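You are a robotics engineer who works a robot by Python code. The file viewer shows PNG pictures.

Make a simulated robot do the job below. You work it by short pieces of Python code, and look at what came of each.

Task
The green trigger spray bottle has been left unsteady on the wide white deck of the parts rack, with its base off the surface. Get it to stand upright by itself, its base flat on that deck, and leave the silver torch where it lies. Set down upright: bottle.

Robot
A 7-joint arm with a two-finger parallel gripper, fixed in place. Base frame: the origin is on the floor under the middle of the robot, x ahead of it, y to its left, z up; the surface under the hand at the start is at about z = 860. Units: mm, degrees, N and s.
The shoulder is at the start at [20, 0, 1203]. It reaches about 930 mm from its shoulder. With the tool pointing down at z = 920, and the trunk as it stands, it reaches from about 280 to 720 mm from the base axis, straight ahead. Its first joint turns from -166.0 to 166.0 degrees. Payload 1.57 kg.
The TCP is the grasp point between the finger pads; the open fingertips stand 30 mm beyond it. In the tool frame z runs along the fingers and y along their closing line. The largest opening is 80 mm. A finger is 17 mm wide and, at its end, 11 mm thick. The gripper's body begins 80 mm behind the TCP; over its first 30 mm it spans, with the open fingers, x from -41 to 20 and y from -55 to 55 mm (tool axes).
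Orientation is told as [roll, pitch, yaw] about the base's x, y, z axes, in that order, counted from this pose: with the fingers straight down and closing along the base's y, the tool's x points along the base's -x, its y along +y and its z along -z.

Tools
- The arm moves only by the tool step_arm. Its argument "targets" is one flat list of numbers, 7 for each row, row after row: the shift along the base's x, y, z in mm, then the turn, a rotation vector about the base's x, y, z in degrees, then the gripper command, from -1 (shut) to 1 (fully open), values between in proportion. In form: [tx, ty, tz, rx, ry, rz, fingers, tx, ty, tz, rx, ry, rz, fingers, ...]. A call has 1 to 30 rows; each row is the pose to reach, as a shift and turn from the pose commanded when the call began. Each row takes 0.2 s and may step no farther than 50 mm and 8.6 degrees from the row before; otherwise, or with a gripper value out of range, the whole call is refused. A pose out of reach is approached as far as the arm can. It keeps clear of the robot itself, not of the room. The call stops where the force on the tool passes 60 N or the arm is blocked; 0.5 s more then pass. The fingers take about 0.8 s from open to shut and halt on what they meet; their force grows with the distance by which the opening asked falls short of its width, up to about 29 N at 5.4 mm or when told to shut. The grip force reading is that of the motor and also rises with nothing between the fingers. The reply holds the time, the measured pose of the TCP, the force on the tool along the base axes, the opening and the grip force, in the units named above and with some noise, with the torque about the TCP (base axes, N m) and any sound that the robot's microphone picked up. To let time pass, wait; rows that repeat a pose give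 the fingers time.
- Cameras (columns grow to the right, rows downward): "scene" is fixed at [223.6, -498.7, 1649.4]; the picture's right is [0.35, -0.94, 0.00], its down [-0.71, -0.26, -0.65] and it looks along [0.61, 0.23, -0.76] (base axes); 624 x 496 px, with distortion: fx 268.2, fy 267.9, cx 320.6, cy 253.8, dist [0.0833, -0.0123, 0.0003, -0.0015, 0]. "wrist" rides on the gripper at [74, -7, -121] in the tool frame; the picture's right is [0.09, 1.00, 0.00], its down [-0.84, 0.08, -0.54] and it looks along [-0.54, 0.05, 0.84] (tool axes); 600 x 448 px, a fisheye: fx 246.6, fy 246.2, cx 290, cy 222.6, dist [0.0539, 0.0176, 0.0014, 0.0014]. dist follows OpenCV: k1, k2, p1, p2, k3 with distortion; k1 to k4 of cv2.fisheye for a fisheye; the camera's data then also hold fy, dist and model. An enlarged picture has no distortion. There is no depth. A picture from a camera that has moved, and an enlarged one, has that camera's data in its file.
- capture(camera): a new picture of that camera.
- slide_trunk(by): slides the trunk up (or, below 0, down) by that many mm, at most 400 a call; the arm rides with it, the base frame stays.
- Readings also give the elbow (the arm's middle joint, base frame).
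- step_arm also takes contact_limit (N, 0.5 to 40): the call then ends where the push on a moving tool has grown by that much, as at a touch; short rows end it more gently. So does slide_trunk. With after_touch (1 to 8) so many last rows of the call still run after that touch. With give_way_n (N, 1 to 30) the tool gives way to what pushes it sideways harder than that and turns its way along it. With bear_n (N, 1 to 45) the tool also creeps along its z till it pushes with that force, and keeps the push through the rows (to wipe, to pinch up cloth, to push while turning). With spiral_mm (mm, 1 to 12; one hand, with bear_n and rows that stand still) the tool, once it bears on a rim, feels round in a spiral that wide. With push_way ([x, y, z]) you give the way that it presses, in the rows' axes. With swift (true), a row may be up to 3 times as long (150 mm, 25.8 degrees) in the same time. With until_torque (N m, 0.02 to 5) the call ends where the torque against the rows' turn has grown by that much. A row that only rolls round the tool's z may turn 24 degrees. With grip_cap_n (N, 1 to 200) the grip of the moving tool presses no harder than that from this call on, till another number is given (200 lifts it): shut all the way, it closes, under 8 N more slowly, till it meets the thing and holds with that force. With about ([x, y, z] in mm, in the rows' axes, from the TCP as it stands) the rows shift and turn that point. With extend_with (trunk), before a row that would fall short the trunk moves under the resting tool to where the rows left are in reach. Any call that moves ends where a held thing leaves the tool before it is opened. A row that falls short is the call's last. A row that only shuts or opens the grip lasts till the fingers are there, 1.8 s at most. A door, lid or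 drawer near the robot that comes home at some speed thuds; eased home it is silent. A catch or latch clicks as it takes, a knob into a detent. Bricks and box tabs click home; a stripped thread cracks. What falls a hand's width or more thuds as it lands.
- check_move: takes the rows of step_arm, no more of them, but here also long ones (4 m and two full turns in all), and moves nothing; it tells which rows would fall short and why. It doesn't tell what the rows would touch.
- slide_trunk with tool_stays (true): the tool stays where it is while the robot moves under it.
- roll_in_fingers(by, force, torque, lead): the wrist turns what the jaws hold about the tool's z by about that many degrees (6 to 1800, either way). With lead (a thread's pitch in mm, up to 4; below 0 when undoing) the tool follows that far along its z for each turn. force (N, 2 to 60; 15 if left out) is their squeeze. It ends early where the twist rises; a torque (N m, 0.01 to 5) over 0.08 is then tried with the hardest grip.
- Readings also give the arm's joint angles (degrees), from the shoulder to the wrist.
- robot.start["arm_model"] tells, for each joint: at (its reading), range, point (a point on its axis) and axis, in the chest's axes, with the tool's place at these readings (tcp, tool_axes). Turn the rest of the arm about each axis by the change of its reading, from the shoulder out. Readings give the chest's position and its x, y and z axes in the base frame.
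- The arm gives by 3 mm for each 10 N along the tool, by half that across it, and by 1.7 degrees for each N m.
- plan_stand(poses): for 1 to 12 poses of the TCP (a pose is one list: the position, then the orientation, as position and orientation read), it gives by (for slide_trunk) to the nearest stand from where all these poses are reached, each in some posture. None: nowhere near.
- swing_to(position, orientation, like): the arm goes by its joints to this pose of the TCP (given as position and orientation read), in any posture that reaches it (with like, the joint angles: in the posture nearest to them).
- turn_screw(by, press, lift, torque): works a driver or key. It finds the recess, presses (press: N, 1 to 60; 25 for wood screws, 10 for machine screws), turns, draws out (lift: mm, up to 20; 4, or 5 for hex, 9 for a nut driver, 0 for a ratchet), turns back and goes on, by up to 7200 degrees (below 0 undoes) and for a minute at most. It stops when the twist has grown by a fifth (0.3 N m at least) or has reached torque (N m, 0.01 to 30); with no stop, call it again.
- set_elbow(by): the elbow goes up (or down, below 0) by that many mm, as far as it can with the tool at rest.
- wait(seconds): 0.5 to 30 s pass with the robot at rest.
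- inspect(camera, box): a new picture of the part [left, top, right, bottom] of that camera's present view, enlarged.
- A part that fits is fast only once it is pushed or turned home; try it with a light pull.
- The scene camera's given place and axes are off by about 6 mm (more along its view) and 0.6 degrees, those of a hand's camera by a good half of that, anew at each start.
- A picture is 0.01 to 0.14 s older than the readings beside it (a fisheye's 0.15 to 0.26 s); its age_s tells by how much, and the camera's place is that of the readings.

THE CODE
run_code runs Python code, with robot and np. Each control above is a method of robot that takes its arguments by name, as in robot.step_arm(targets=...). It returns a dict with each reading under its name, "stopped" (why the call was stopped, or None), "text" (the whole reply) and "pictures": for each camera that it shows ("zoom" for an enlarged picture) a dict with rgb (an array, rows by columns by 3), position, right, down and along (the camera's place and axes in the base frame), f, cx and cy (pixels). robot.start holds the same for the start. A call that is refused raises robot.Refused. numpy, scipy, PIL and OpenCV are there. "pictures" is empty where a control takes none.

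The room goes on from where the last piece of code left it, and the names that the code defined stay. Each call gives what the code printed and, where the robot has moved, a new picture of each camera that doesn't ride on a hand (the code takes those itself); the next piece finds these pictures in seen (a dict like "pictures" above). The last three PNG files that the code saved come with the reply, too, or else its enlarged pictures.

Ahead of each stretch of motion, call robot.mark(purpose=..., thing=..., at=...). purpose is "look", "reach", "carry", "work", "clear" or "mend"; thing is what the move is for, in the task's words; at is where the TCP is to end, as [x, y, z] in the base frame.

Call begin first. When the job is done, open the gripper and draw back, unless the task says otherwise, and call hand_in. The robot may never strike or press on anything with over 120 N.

Request:
begin()

```text
The code runs in /workdir/runs/start0.
t: 0.0
position: [406.6, 78.3, 1200.6]
orientation: [0.0, -0.1, 0.0]
contact_force: [0.5, 0.6, 0.3]
ft_torque: [-0.01, 0.0, -0.02]
grip_width: 79.9
finger_force: 0.0
joint angles: [-7.2, 7.0, 4.8, 111.3, -0.7, 61.8, 12.2]
elbow: [97.3, 12.1, 1554.4]
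trunk travel left (down, up): [-383.0, 97.0]
chest position: [-0.3, -0.3, 1203.3]
chest axes: [[1.0, 0.0, 0.0], [0.0, 1.0, 0.0], [0.0, 0.0, 1.0]]
at 0 s; pictures: scene
```

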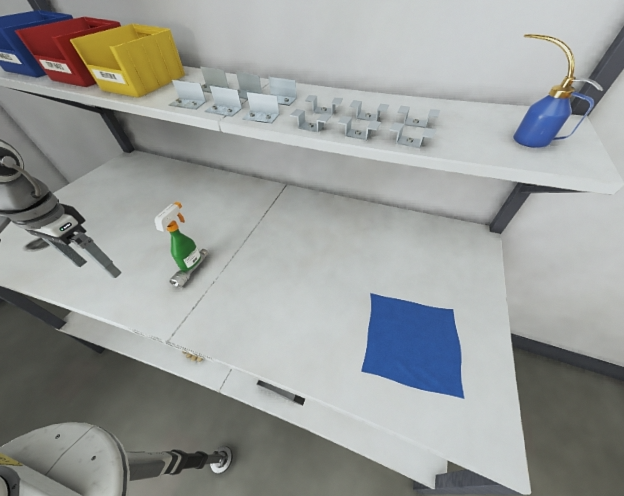

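```python
from PIL import Image
import cv2
print(robot.start.keys())
print(robot.start['arm_model'])
z=robot.inspect(camera='scene',box=[135,190,239,300])
Z0=z['pictures']['zoom']
print({k:v for k,v in Z0.items() if k!='rgb'}, Z0['rgb'].shape)
Image.fromarray(Z0['rgb']).save('z0.png')
w=robot.capture(camera='wrist')
W0=w['pictures']['wrist']
print({k:v for k,v in W0.items() if k!='rgb'})
Image.fromarray(W0['rgb']).save('w0.png')
```

```text
dict_keys(['stopped', 'text', 't', 'position', 'orientation', 'contact_force', 'ft_torque', 'grip_width', 'finger_force', 'joint angles', 'elbow', 'trunk travel left (down, up)', 'chest position', 'chest axes', 'pictures', 'arm_model'])
{'at': [-7.16, 7.02, 4.77, 111.25, -0.66, 61.76, 12.2], 'range': [[-164.0, 164.0], [-84.0, 118.0], [-147.0, 147.0], [2.0, 147.0], [-164.0, 164.0], [-115.0, 115.0], [-172.0, 172.0]], 'point': [[20.0, 0.0, -140.0], [20.0, 0.0, 0.0], [33.1, 1.6, 107.2], [96.9, 12.5, 353.1], [206.5, 35.8, 331.8], [405.5, 78.9, 222.3], [405.5, 78.9, 152.3]], 'axis': [[0.0, 0.0, -1.0], [-0.1246, 0.9922, 0.0], [0.1213, 0.0152, 0.9925], [-0.206, 0.9785, 0.0102], [0.861, 0.1862, -0.4733], [-0.2114, 0.9774, 0.0], [-0.0001, 0.0, -1.0]], 'slides': [False, False, False, False, False, False, False], 'tcp': [405.5, 78.9, -2.7], 'tool_axes': [[-1.0, 0.0, 0.0001], [0.0, 1.0, 0.0], [-0.0001, 0.0, -1.0]]}
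{'position': array([ 223.6, -498.7, 1649.4]), 'right': array([ 0.3474, -0.9377,  0.    ]), 'down': array([-0.7133, -0.2643, -0.6491]), 'along': array([ 0.6087,  0.2255, -0.7607]), 'f': 1224.4, 'cx': 903.9, 'cy': 287.8, 'age_s': 0.029} (497, 624, 3)
{'position': array([ 332.1,   71.8, 1320.2]), 'right': array([-9.200e-02,  9.958e-01, -4.000e-04]), 'down': array([0.8371, 0.0776, 0.5415]), 'along': array([ 0.5393,  0.0494, -0.8406]), 'f': 246.6, 'cx': 290.0, 'cy': 222.6, 'fy': 246.2, 'dist': array([0.0539, 0.0176, 0.0014, 0.0014]), 'model': 'fisheye', 'age_s': 0.233}
at 0 s; pictures: z0.png, w0.png
```

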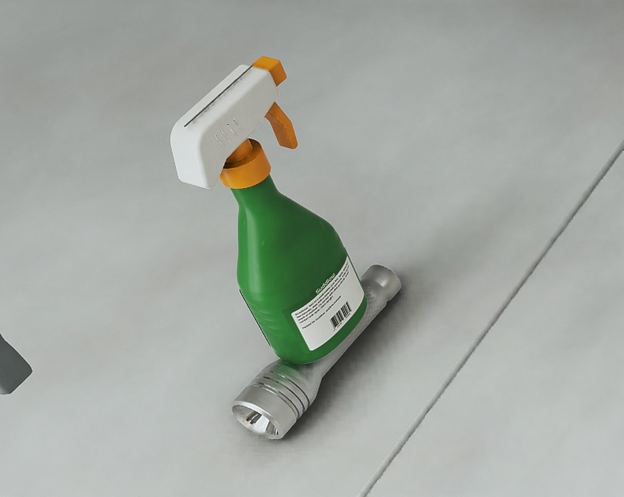

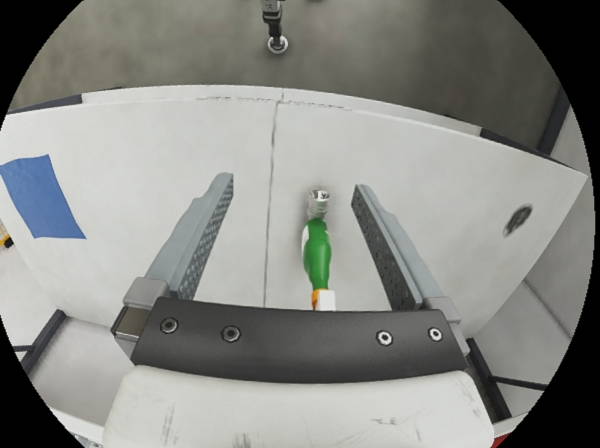

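```python
z=robot.inspect(camera='wrist',box=[250,175,390,320])
Z1=z['pictures']['zoom']
print({k:v for k,v in Z1.items() if k!='rgb'}, Z1['rgb'].shape)
Image.fromarray(Z1['rgb']).resize((Z1['rgb'].shape[1]*2,Z1['rgb'].shape[0]*2),Image.LANCZOS).save('z1.png')
Image.fromarray(Z0['rgb']).resize((Z0['rgb'].shape[1]*2,Z0['rgb'].shape[0]*2),Image.LANCZOS).save('z0.png')
```

```text
{'position': array([ 332.1,   71.8, 1320.2]), 'right': array([-9.200e-02,  9.958e-01, -4.000e-04]), 'down': array([0.8371, 0.0776, 0.5415]), 'along': array([ 0.5393,  0.0494, -0.8406]), 'f': 938.9, 'cx': 171.1, 'cy': 192.2, 'age_s': 0.233} (600, 600, 3)
at 0 s; pictures: z1.png, z0.png
```

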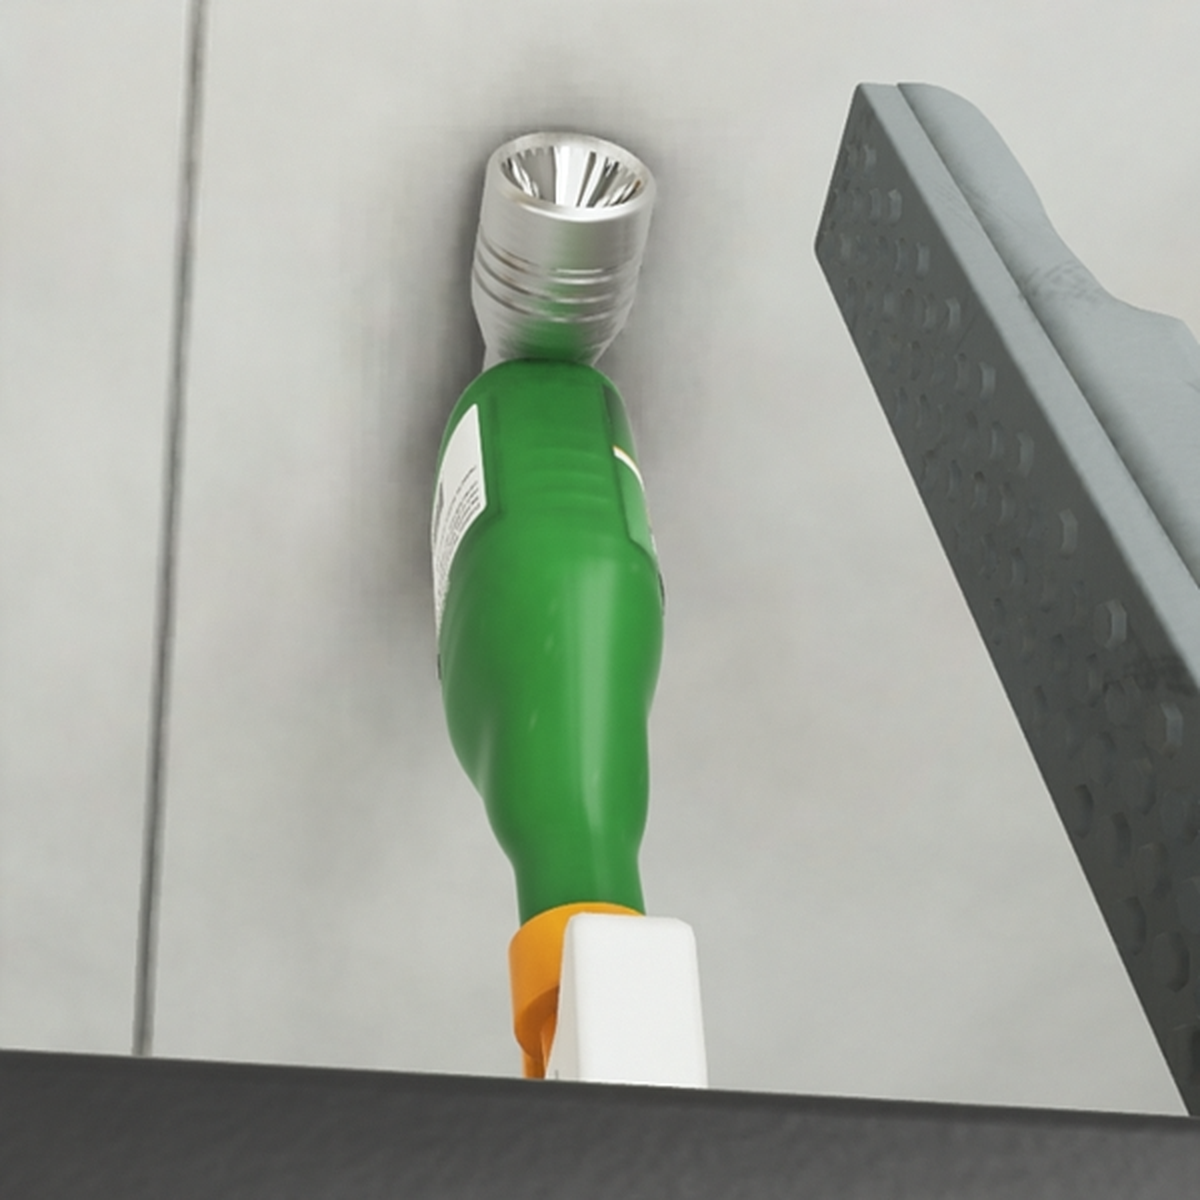

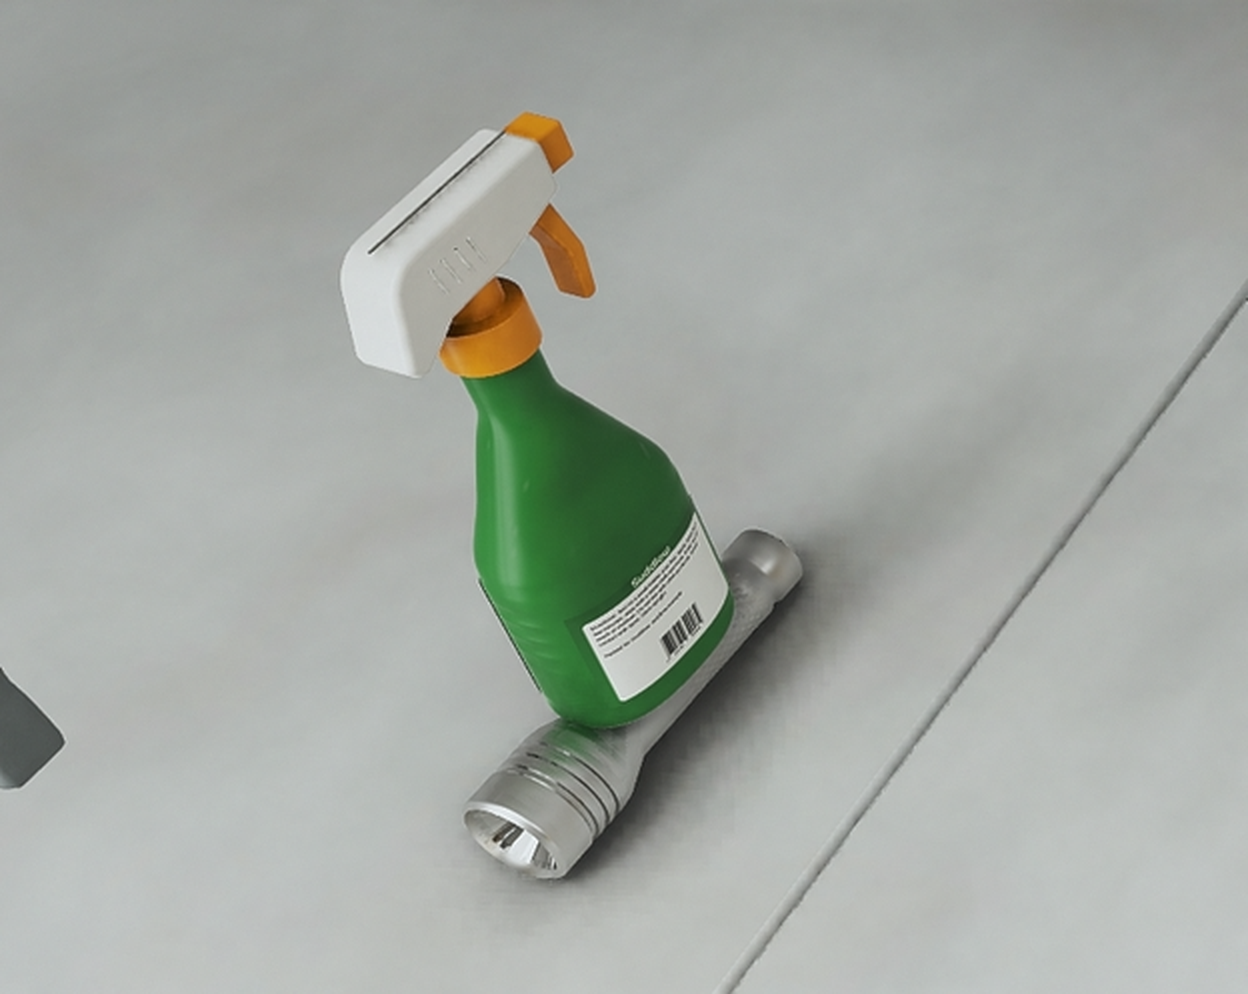

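```python
def ray(P,u,v,s=2):
    u=(u+0.5)/s-0.5; v=(v+0.5)/s-0.5
    d=P['along']+P['right']*(u-P['cx'])/P['f']+P['down']*(v-P['cy'])/P['f']
    return np.array(P['position'],float),d/np.linalg.norm(d)
def tri(*rs):
    A=np.zeros((3,3));b=np.zeros(3)
    for o,d in rs:
        M=np.eye(3)-np.outer(d,d);A+=M;b+=M@o
    p=np.linalg.solve(A,b)
    return p.round(1),[round(float(np.linalg.norm(np.cross(p-o,d))),1) for o,d in rs]
def onz(r,z):
    o,d=r;return (o+d*(z-o[2])/d[2]).round(1)
def ony(r,y):
    o,d=r;return (o+d*(y-o[1])/d[1]).round(1)
def proj(P,p,s=2):
    q=np.array(p)-P['position'];zz=q@P['along']
    return np.array([(P['cx']+P['f']*(q@P['right'])/zz+.5)*s-.5,(P['cy']+P['f']*(q@P['down'])/zz+.5)*s-.5]).T
for n,a,b in [('torch face',(515,843),(572,175)),('label top',(583,625),(486,508)),('label bot',(622,701),(477,405)),('head rear -y',(418,378),(572,915)),('head rear +y',(360,360),(692,922))]:
    print(n,tri(ray(Z0,*a),ray(Z1,*b)))
for zz in (850,860,870):
    print(zz,onz(ray(Z0,725,990),zz),onz(ray(Z0,1245,295),zz),onz(ray(Z1,199,5),zz),onz(ray(Z1,143,1050),zz))
```

```text
torch face (array([551.3, 153.7, 865.5]), [0.1, 0.1])
label top (array([609.3, 133.4, 940.1]), [0.0, 0.0])
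label bot (array([607. , 133.4, 896.4]), [0.1, 0.1])
head rear -y (array([ 609.6,  141.6, 1068.8]), [1.3, 1.3])
head rear +y (array([ 609.2,  165.1, 1069.4]), [1.1, 1.1])
850 [530.8  48.4 850. ] [935.   50.6 850. ] [518.7  50.8 850. ] [944.9  50.8 850. ]
860 [526.9  41.5 860. ] [926.1  43.8 860. ] [514.7  51.2 860. ] [931.9  51.2 860. ]
870 [523.1  34.7 870. ] [917.2  36.9 870. ] [510.7  51.7 870. ] [918.9  51.7 870. ]
at 0 s; pictures: none, as the robot has not moved
```

```python
for n,a in [('line rear',(370,252)),('line front',(505,133)),('nozzle top front',(542,116)),('collar top c',(484,312)),('collar bot c',(494,343)),('trigger tip',(582,294)),('torch tail',(778,556))]:
    print(n,ony(ray(Z0,*a),154),ony(ray(Z0,*a),158))
print('tail',onz(ray(Z0,778,556),860))
print('collar',tri(ray(Z0,494,343),ray(Z1,582,958)))
S0=robot.start['pictures']['scene']
print({k:v for k,v in S0.items() if k!='rgb'})
def sray(u,v):
    K=np.array([[268.2,0,320.6],[0,267.9,253.8],[0,0,1]])
    x,y=cv2.undistortPoints(np.array([[[u,v]]],float),K,np.array([0.0833,-0.0123,0.0003,-0.0015,0]))[0,0]
    d=S0['along']+x*S0['right']+y*S0['down'];return S0['position'],d/np.linalg.norm(d)
print('shelf edge',ony(sray(220,122),50),'deck front',onz(sray(167,343),848),'deck back',onz(sray(286,185),848),'stain',onz(sray(36,244),848))
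z=robot.inspect(camera='scene',box=[140,195,200,245]);Z2=z['pictures']['zoom']
Image.fromarray(Z2['rgb']).resize((Z2['rgb'].shape[1]*2,Z2['rgb'].shape[0]*2),Image.LANCZOS).save('z2.png')
z=robot.inspect(camera='scene',box=[0,130,320,380]);Z3=z['pictures']['zoom']
Image.fromarray(Z3['rgb']).resize((Z3['rgb'].shape[1]*2,Z3['rgb'].shape[0]*2),Image.LANCZOS).save('z3.png')
```

```text
line rear [ 625.1  154.  1106.5] [ 627.6  158.  1103.2]
line front [ 690.8  154.  1105.8] [ 693.7  158.  1102.5]
nozzle top front [ 707.1  154.  1100.9] [ 710.1  158.  1097.5]
collar top c [ 650.5  154.  1057.1] [ 653.1  158.  1053.5]
collar bot c [ 647.9  154.  1044.3] [ 650.5  158.  1040.6]
trigger tip [ 688.6  154.  1032.3] [ 691.5  158.  1028.5]
torch tail [715. 154. 857.] [718.  158.  852.1]
tail [713.1 151.5 860. ]
collar (array([ 647. ,  152. , 1047.3]), [1.1, 1.1])
{'position': array([ 223.6, -498.7, 1649.4]), 'right': array([ 0.3474, -0.9377,  0.    ]), 'down': array([-0.7133, -0.2643, -0.6491]), 'along': array([ 0.6087,  0.2255, -0.7607]), 'f': 268.2, 'cx': 320.6, 'cy': 253.8, 'fy': 267.9, 'dist': array([ 0.0833, -0.0123,  0.0003, -0.0015,  0.    ]), 'model': 'radial', 'age_s': 0.029}
shelf edge [ 875.4   50.  1292.9] deck front [378.   46.2 848. ] deck back [1228.4   57.4  848. ] stain [538.4 761.4 848. ]
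at 0 s; pictures: z2.png, z3.png
```

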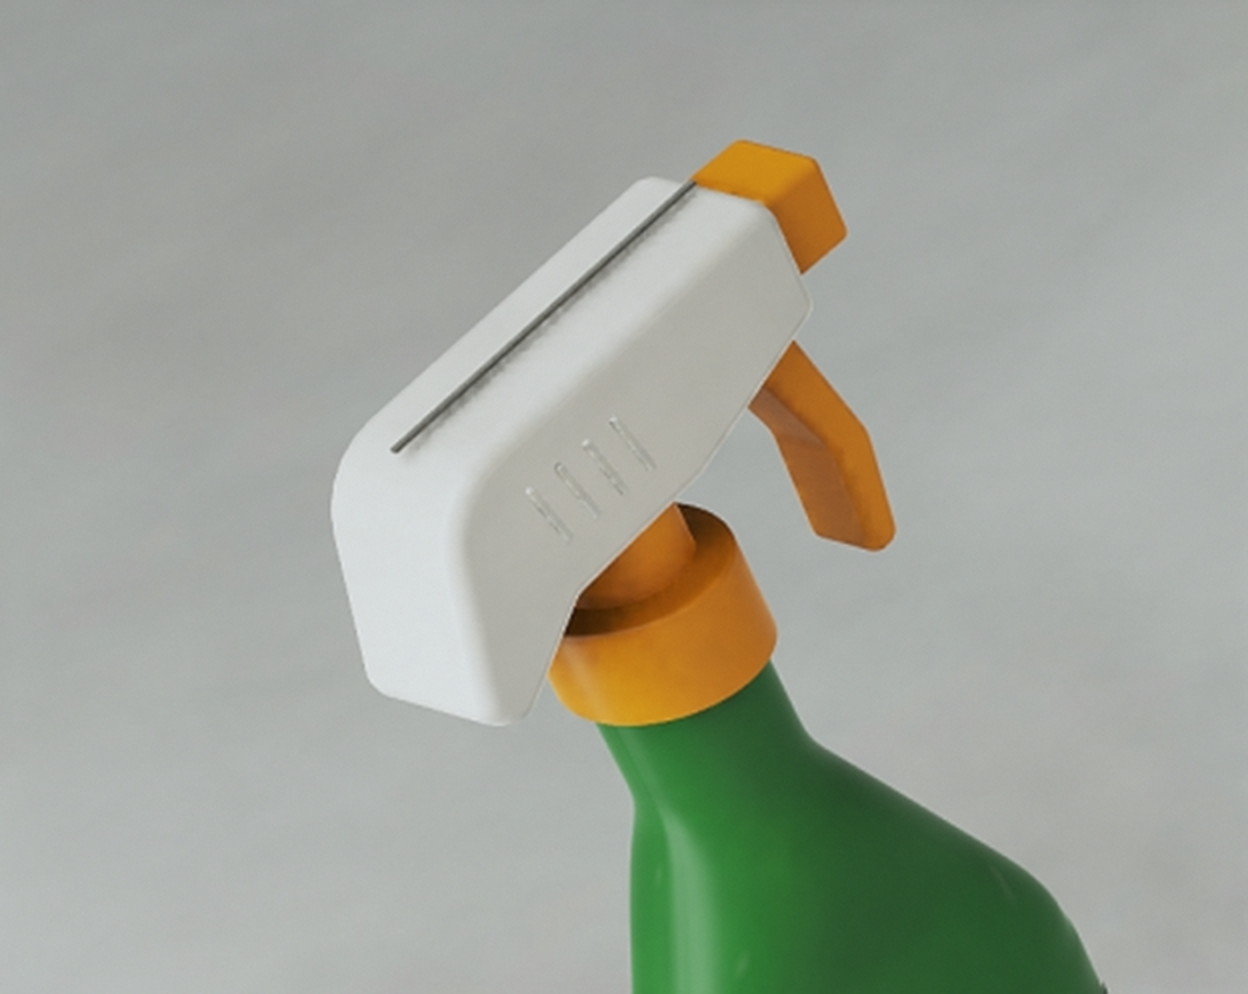

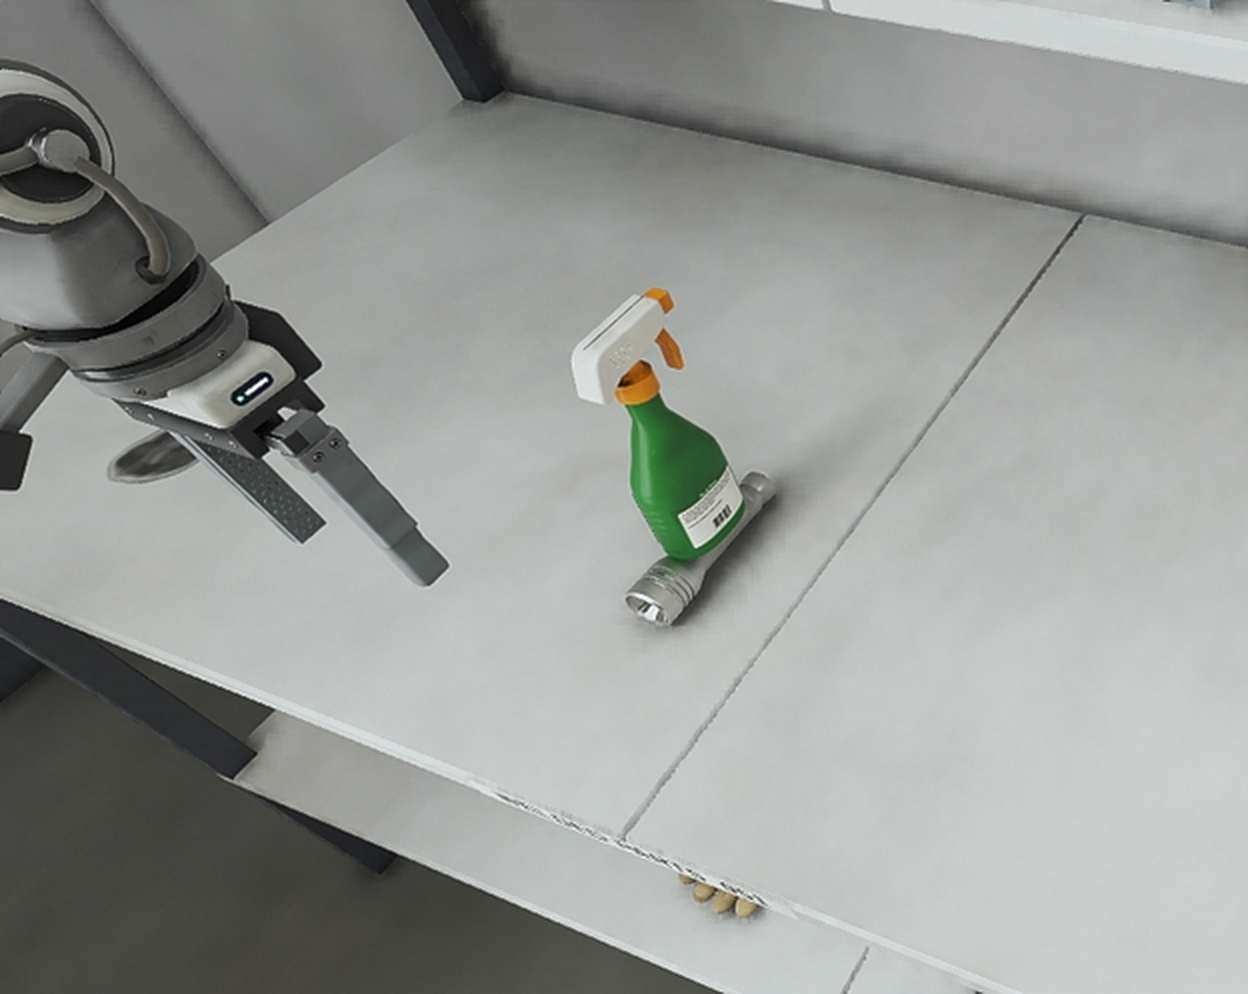

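```python
def rows_line(d,rot=(0,0,0),g0=1,g1=1,n=8):
    out=[]
    for i in range(1,n+1):
        s=0.5-0.5*np.cos(np.pi*i/n)
        out+= list(np.array(d,float)*s)+list(np.array(rot,float)*s)+[g0+(g1-g0)*s]
    return [float(x) for x in out]
p0=np.array(robot.start['position'])
goal=np.array([644,153,1165.])
c=robot.check_move(targets=list(goal-p0)+[0,0,0,1]+list(np.array([648,153,1095])-p0)+[0,0,0,1]+list(np.array([620,260,1060])-p0)+[0,0,0,1])
print(c['text'])
```

```text
every row is in reach
at 0 s; pictures: scene
```

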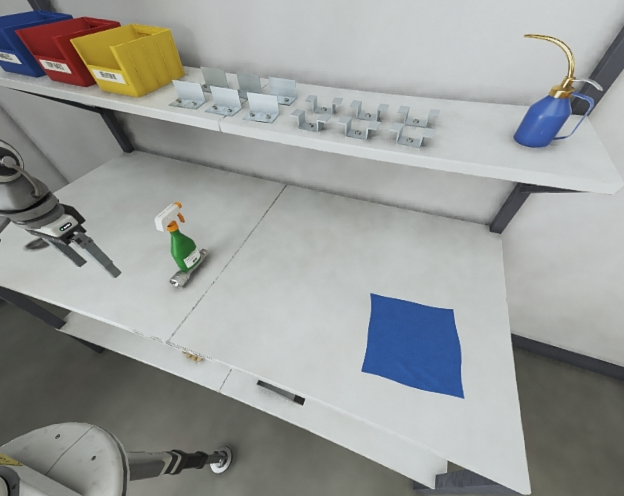

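```python
robot.mark(purpose='reach',thing='green trigger spray bottle',at=[647,153,1096])
r=robot.step_arm(targets=rows_line(goal-p0,g0=1,g1=0.5,n=10))
print(r['text'])
def show(P,name,s=2):
    Image.fromarray(P['rgb']).resize((P['rgb'].shape[1]*s,P['rgb'].shape[0]*s),Image.LANCZOS).save(name)
W1=robot.capture(camera='wrist')['pictures']['wrist'];show(W1,'w1.png')
Z4=robot.inspect(camera='wrist',box=[200,50,400,260])['pictures']['zoom'];show(Z4,'z4.png')
Z5=robot.inspect(camera='scene',box=[110,150,240,300])['pictures']['zoom'];show(Z5,'z5.png')
print({k:v for k,v in Z4.items() if k!='rgb'})
```

```text
t: 2.5
position: [643.1, 154.3, 1165.0]
orientation: [0.1, -0.1, 0.0]
contact_force: [1.5, -0.2, 0.2]
ft_torque: [0.0, 0.0, 0.01]
grip_width: 61.6
finger_force: 0.1
joint angles: [-12.1, 50.8, 4.5, 47.4, -3.4, 81.9, 15.4]
elbow: [312.6, 65.6, 1402.4]
joints allow a turn about the tool's z of: [170.0, -200.0]
trunk travel left (down, up): [-383.0, 97.0]
chest position: [-0.4, -0.3, 1203.3]
chest axes: [[1.0, 0.0, 0.0001], [0.0, 1.0, 0.0], [-0.0001, 0.0, 1.0]]
{'position': array([ 569.2,  148.2, 1285.3]), 'right': array([-0.0911,  0.9958,  0.0014]), 'down': array([0.8369, 0.0758, 0.542 ]), 'along': array([ 0.5396,  0.0507, -0.8404]), 'f': 584.6, 'cx': 267.8, 'cy': 505.2, 'age_s': 0.229}
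at 2 s; pictures: scene, w1.png, z4.png, z5.png
```

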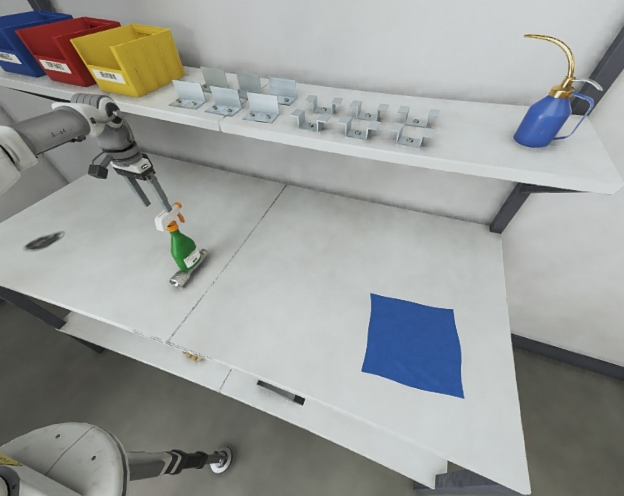

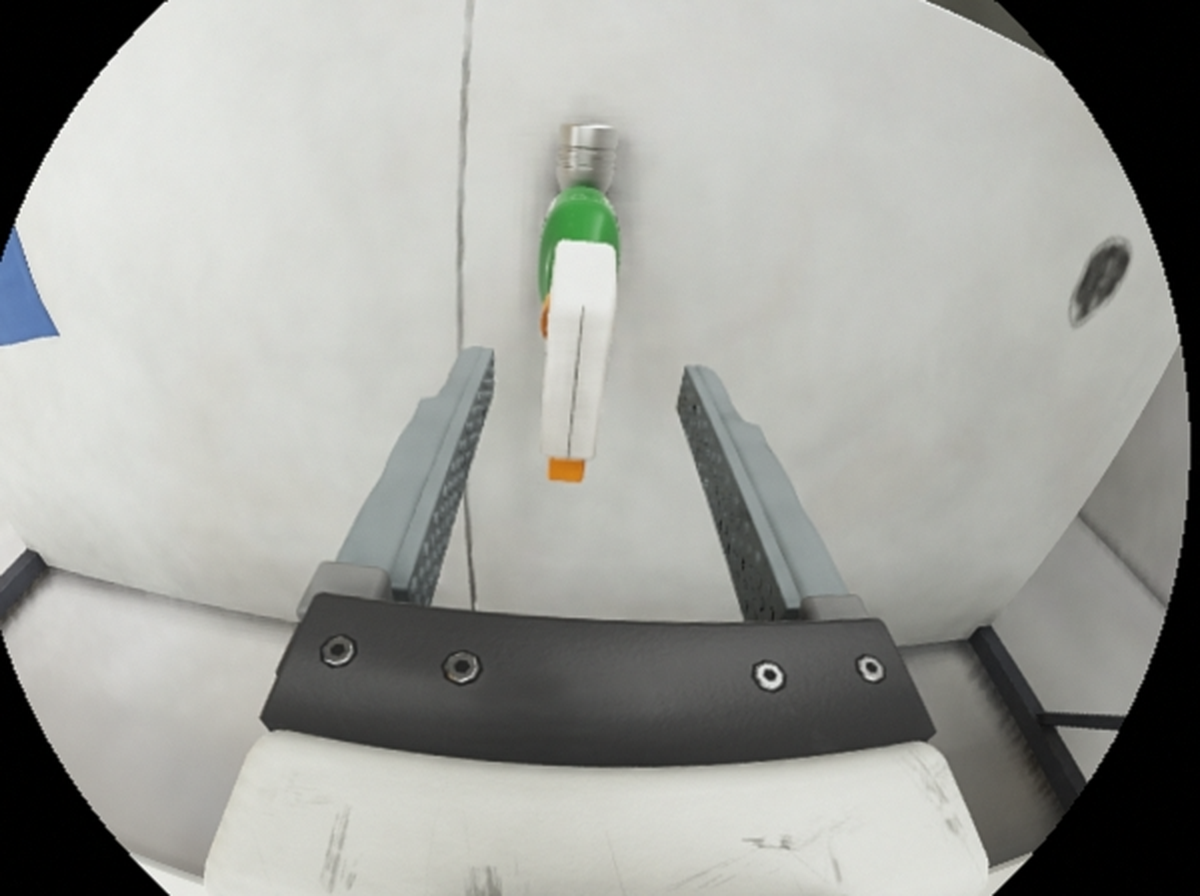

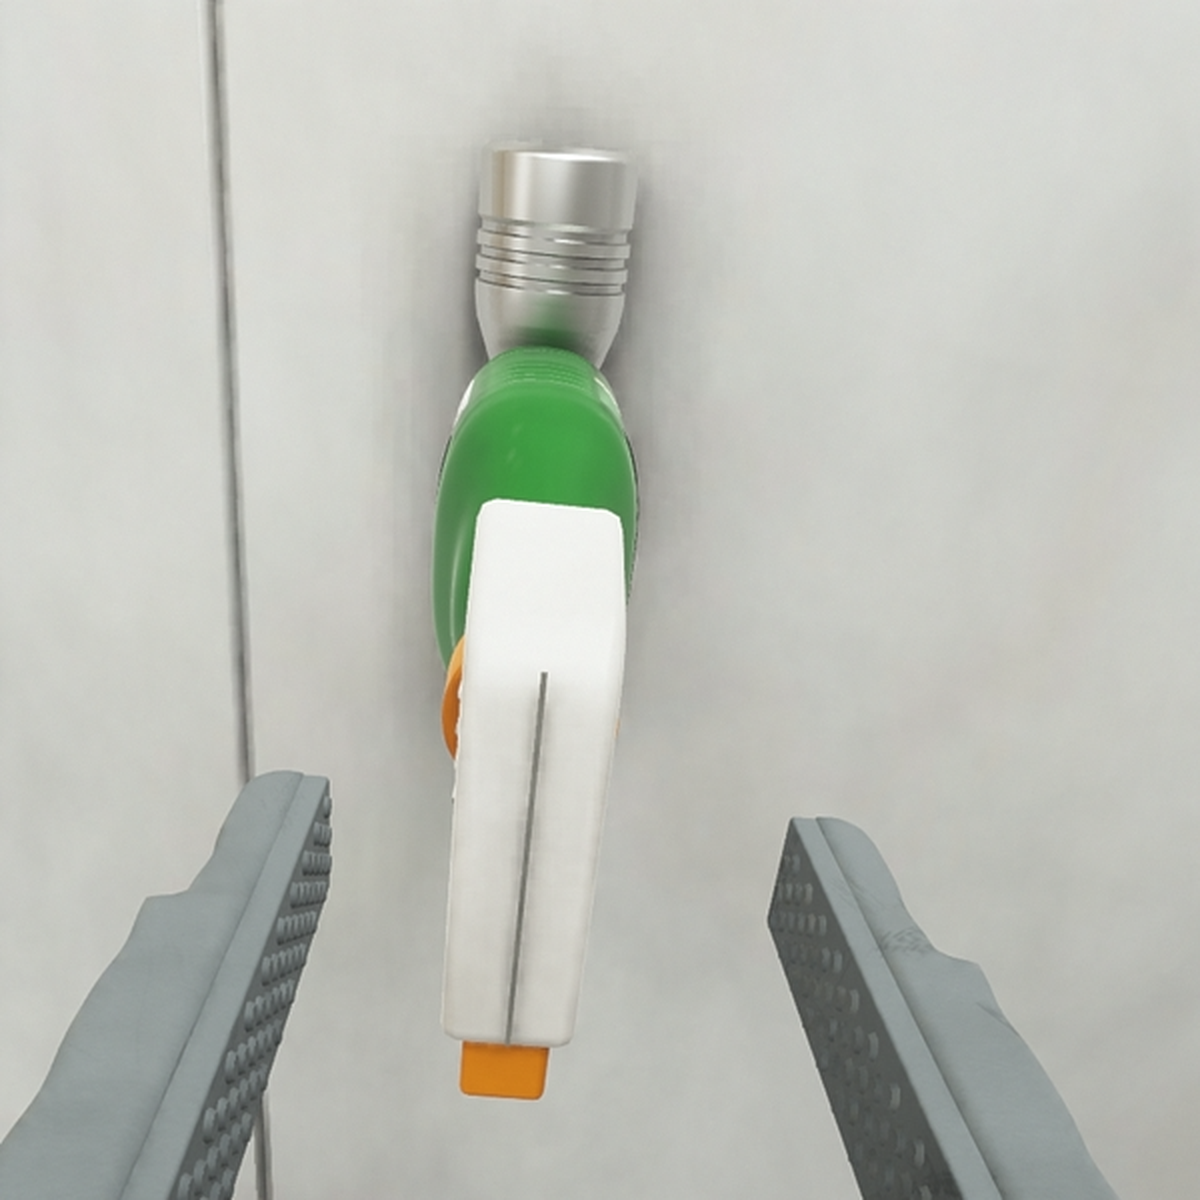

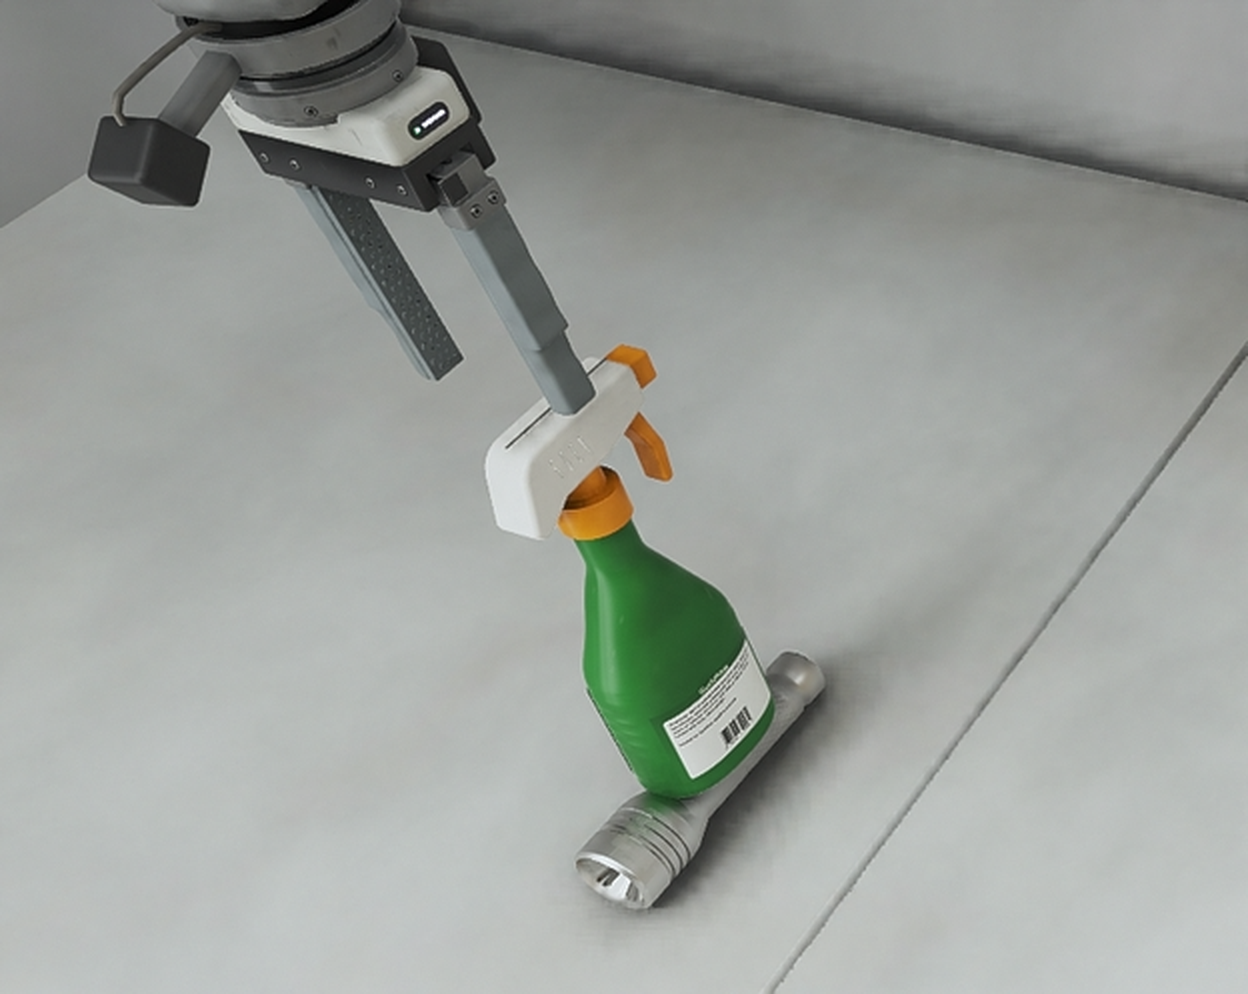

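```python
print('line rear',tri(ray(Z2,394,451),ray(Z4,544,673)))
print('line front',tri(ray(Z2,694,184),ray(Z4,508,1043)))
print('tip +y rear',tri(ray(Z5,437,380),ray(Z4,791,818)),'exp',[643.1-8.5,154.3+30.8,1135])
print('tip +y front',tri(ray(Z5,463,359),ray(Z4,767,922)))
for u,v in [(791,818),(767,922),(329,779)]: print(onz(ray(Z4,u,v),1135))
print('rear -y',tri(ray(Z1,578,914),ray(Z4,489,500)),'rear +y',tri(ray(Z1,685,920),ray(Z4,614,511)))
print('torch edges',onz(ray(Z4,481,180),866),onz(ray(Z4,636,188),866))
print('seam',[ (onz(ray(Z4,213,5),zz),onz(ray(Z4,246,770),zz)) for zz in (840,850,860)])
print('body edges',onz(ray(Z4,433,560),965),onz(ray(Z4,636,540),965))
print('collar',onz(ray(Z4,443,712),1057),onz(ray(Z4,619,728),1057))
print('base rear',onz(ray(Z4,545,347),885),onz(ray(Z1,545,359),885),tri(ray(Z4,545,347),ray(Z1,545,359)))
```

```text
line rear (array([ 623.6,  154.2, 1106.2]), [1.1, 1.1])
line front (array([ 691.6,  154.5, 1105.8]), [0.3, 0.3])
tip +y rear (array([ 635.6,  192. , 1125.3]), [0.7, 0.7]) exp [634.6, 185.10000000000002, 1135]
tip +y front (array([ 652.5,  192.2, 1124.9]), [0.1, 0.1])
[ 630.9  189.5 1135. ]
[ 647.3  189.4 1135. ]
[ 631.   125.9 1135. ]
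rear -y (array([ 604.3,  142.8, 1074.6]), [1.1, 1.1]) rear +y (array([ 604.1,  163.6, 1074.6]), [1.3, 1.3])
torch edges [551.8 131.1 866. ] [549.6 176.5 866. ]
seam [(array([516.3,  49.5, 840. ]), array([751.4,  49.1, 840. ])), (array([517.5,  51.7, 850. ]), array([747.3,  51.3, 850. ])), (array([518.7,  53.9, 860. ]), array([743.3,  53.5, 860. ]))]
body edges [637.8 128.  965. ] [628.1 180.  965. ]
collar [ 646.8  137.  1057. ] [ 646.9  172.4 1057. ]
base rear [591.4 153.5 885. ] [597.8 151.6 885. ] (array([591.4, 151.6, 894.6]), [1.8, 1.8])
at 2 s; pictures: none, as the robot has not moved
```

```python
from scipy.optimize import least_squares
from scipy.spatial.transform import Rotation as Rot
def corr(P,e):
    R=Rot.from_rotvec(np.radians(e[3:6])).as_matrix()
    Q=dict(P);Q['position']=P['position']+e[:3]
    for k in('right','down','along'):Q[k]=R@P[k]
    return Q
def toolpt(pos,ori,l):
    return np.array(pos)+Rot.from_euler('xyz',ori,degrees=True).apply(l)
pose0=([406.3,78.5,1200.4],[0,-0.1,0],79.9); pose1=([643.1,154.3,1165.0],[0.1,-0.1,0],61.6)
fo=[('w',Z1,pose0,-1,1,(859,84)),('w',Z1,pose0,1,1,(814,247)),
('w',Z4,pose1,-1,1,(791,818)),('w',Z4,pose1,1,1,(767,922)),('w',Z4,pose1,-1,-1,(329,778)),
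('s',Z3,pose0,-1,1,(303,544)),('s',Z3,pose0,1,1,(327,522)),('s',Z5,pose1,-1,1,(437,380)),('s',Z5,pose1,1,1,(463,359))]
pts={'torch face':[('s',Z0,(515,843)),('w',Z1,(572,175))],
'label top':[('s',Z0,(583,625)),('w',Z1,(486,508))],
'label bot':[('s',Z0,(622,701)),('w',Z1,(477,405)),('w',Z4,(473,379))],
'line rear':[('s',Z2,(394,451)),('w',Z4,(544,673))],
'line front':[('s',Z2,(694,184)),('w',Z4,(508,1043))],
'rear-y':[('w',Z1,(578,914)),('w',Z4,(489,500))],
'rear+y':[('w',Z1,(685,920)),('w',Z4,(614,511))],
'noz-y':[('s',Z2,(815,158)),('w',Z4,(461,1094))],
'noz+y':[('s',Z2,(739,139)),('w',Z4,(544,1099))]}
names=list(pts)
x0=np.r_[np.zeros(12),0,8.5,np.concatenate([tri(*[ray(P,*uv) for _,P,uv in pts[n]])[0] for n in names])]
def res(x):
    E={'s':x[:6],'w':x[6:12]};o=[]
    o+=list(x[:3]/5)+list(x[3:6]/0.45)+list(x[6:9]/2.7)+list(x[9:12]/0.25)+[x[12]/0.8,(x[13]-8.5)/0.4]
    for c,P,(p,ori,w),sx,sy,uv in fo:
        X=toolpt(p,ori,[sx*x[13],sy*(w/2+x[12]),-30])
        o+=list((proj(corr(P,E[c]),X)-uv)/(3 if c=='w' else 2))
    for i,n in enumerate(names):
        for c,P,uv in pts[n]:
            o+=list((proj(corr(P,E[c]),x[14+3*i:17+3*i])-uv)/3)
    return np.array(o)
sol=least_squares(res,x0);x=sol.x
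np.set_printoptions(suppress=True,precision=2)
print(x[:14],sol.cost);print(sol.fun)
for i,n in enumerate(names):print(n,x[14+3*i:17+3*i])
ES,EW=x[:6],x[6:12]
Z4c=corr(Z4,EW);Z0c=corr(Z0,ES);Z1c=corr(Z1,EW);Z2c=corr(Z2,ES)
print('collar',onz(ray(Z4c,443,712),1065),onz(ray(Z4c,619,728),1065))
for zz in (845,850,855,860):
    print(zz,onz(ray(Z0c,725,990),zz),onz(ray(Z0c,1245,295),zz),onz(ray(Z1c,199,5),zz),onz(ray(Z1c,143,1050),zz))
```

```text
[ 1.05 -0.47  1.92  0.31  0.09 -0.23  4.14 -3.82  0.24  0.12 -0.17  0.35
  0.77  8.08] 12.980130510991227
[ 0.21 -0.09  0.38  0.69  0.2  -0.5   1.53 -1.42  0.09  0.49 -0.68  1.39
  0.96 -1.05  0.33  1.24  0.73  1.41 -1.09 -0.96 -0.97 -1.46  0.27 -1.55
  0.01 -0.35  0.08  0.17  0.13  0.41  0.18 -0.16  0.04 -0.18  0.   -0.13
 -0.04  0.52  0.04  0.34 -0.49  0.2  -0.2  -0.12 -0.08  0.37 -0.2   0.23
 -0.13  0.27  0.13 -0.29  0.07 -0.36  0.58 -0.13 -0.51  0.12  0.95 -0.16
 -0.83  0.14  0.08 -0.23  0.05 -0.28  0.02 -0.05  0.01 -0.06]
torch face [550.72 150.11 877.77]
label top [608.61 130.82 949.23]
label bot [605.62 130.58 907.28]
line rear [ 625.02  151.09 1114.31]
line front [ 691.57  151.48 1113.45]
rear-y [ 608.62  140.37 1076.06]
rear+y [ 608.34  161.15 1075.99]
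noz-y [ 707.6   143.81 1108.41]
noz+y [ 708.37  159.66 1107.2 ]
collar [ 649.1  134.5 1065. ] [ 649.   168.7 1065. ]
845 [536.4  57.5 845. ] [944.9  57.8 845. ] [526.6  48.8 845. ] [959.8  51.4 845. ]
850 [534.5  54.  850. ] [940.4  54.3 850. ] [524.6  49.  850. ] [953.2  51.6 850. ]
855 [532.5  50.6 855. ] [935.9  50.8 855. ] [522.6  49.2 855. ] [946.7  51.8 855. ]
860 [530.6  47.1 860. ] [931.5  47.4 860. ] [520.6  49.5 860. ] [940.1  51.9 860. ]
at 2 s; pictures: none, as the robot has not moved
```

```python
Z6=robot.inspect(camera='scene',box=[163,236,213,292])['pictures']['zoom'];show(Z6,'z6.png')
for n,a in [('TL',(583,625)),('BL',(622,701)),('TR',(696,513)),('BR',(727,592))]:
    print(n,ony(ray(Z0c,*a),130.7))
for n,a in [('rib1t',(530,490)),('rib1b',(567,542)),('rib4t',(614,419)),('rib4b',(652,469)),('head bottom a',(580,594)),('head bottom b',(700,475))]:
    print(n,ony(ray(Z2c,*a),138))
```

```text
TL [608.9 130.7 949.9]
BL [606.4 130.7 906.7]
TR [673.6 130.7 944.4]
BR [669.4 130.7 901.4]
rib1t [ 632.6  138.  1104.2]
rib1b [ 633.6  138.  1092.9]
rib4t [ 650.6  138.  1103.3]
rib4b [ 652.1  138.  1091.9]
head bottom a [ 631.1  138.  1084.3]
head bottom b [ 658.8  138.  1084.9]
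at 2 s; pictures: z6.png
```

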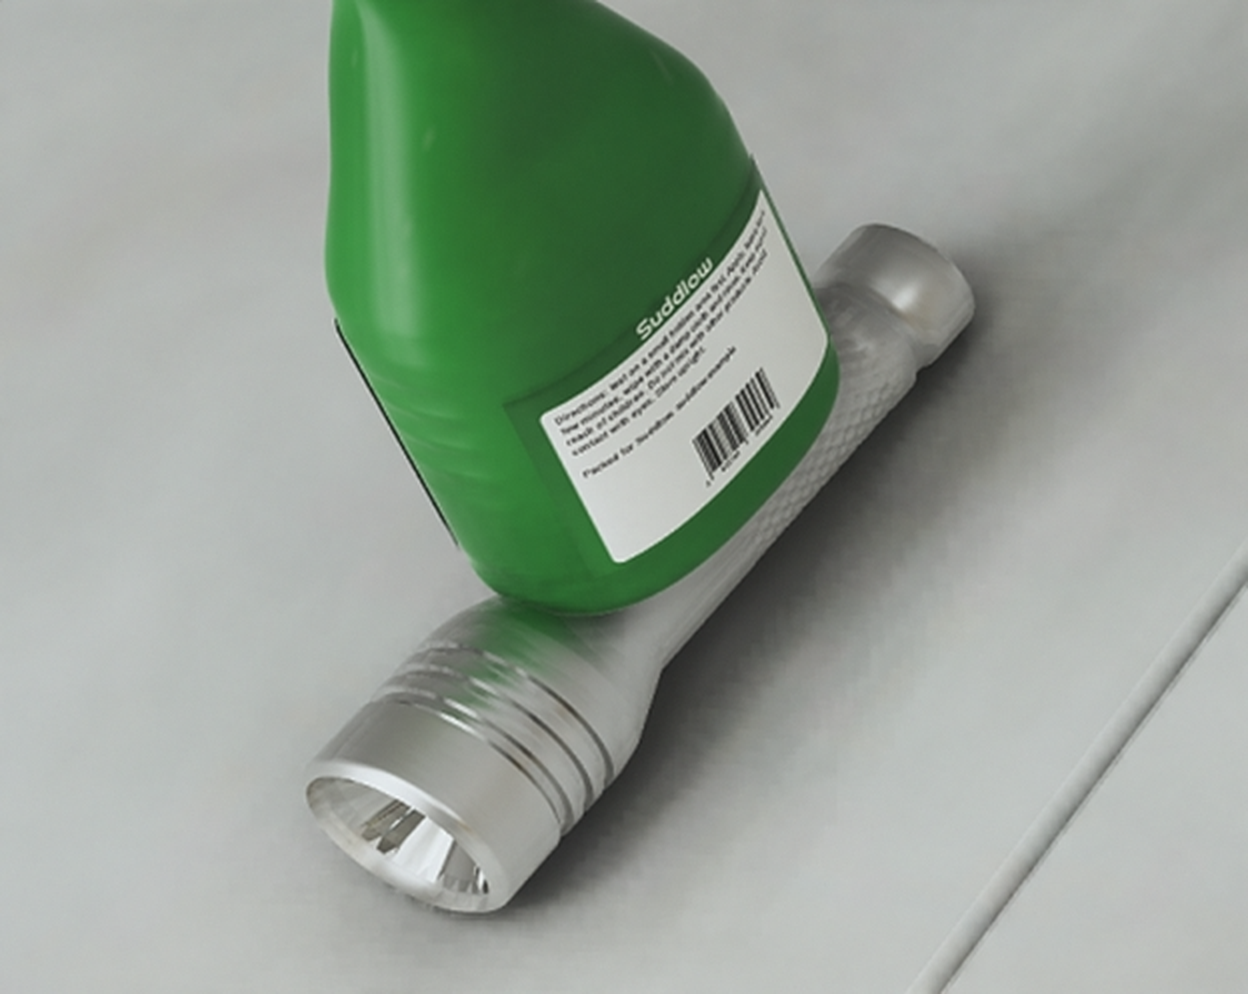

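```python
robot.mark(purpose='reach',thing='green trigger spray bottle',at=[649,151.2,1104])
r=robot.step_arm(targets=rows_line([6,-3.0,-61],g0=0.5,g1=0.15,n=6))
print(r['text'])
Z7=robot.inspect(camera='wrist',box=[210,100,380,300])['pictures']['zoom'];show(Z7,'z7.png')
Z8=robot.inspect(camera='scene',box=[125,180,235,295])['pictures']['zoom'];show(Z8,'z8.png')
```

```text
t: 4.1
position: [648.4, 149.3, 1103.1]
orientation: [0.0, 0.2, 0.0]
contact_force: [-0.3, 0.1, -0.5]
ft_torque: [0.01, -0.01, 0.0]
grip_width: 46.7
finger_force: 0.1
joint angles: [-11.5, 53.9, 4.3, 52.0, -3.5, 74.4, 15.0]
elbow: [322.3, 63.7, 1385.0]
joints allow a turn about the tool's z of: [170.0, -200.0]
trunk travel left (down, up): [-383.0, 97.0]
chest position: [-0.2, -0.3, 1203.3]
chest axes: [[1.0, 0.0, -0.0001], [0.0, 1.0, 0.0], [0.0001, 0.0, 1.0]]
at 4 s; pictures: scene, z7.png, z8.png
```

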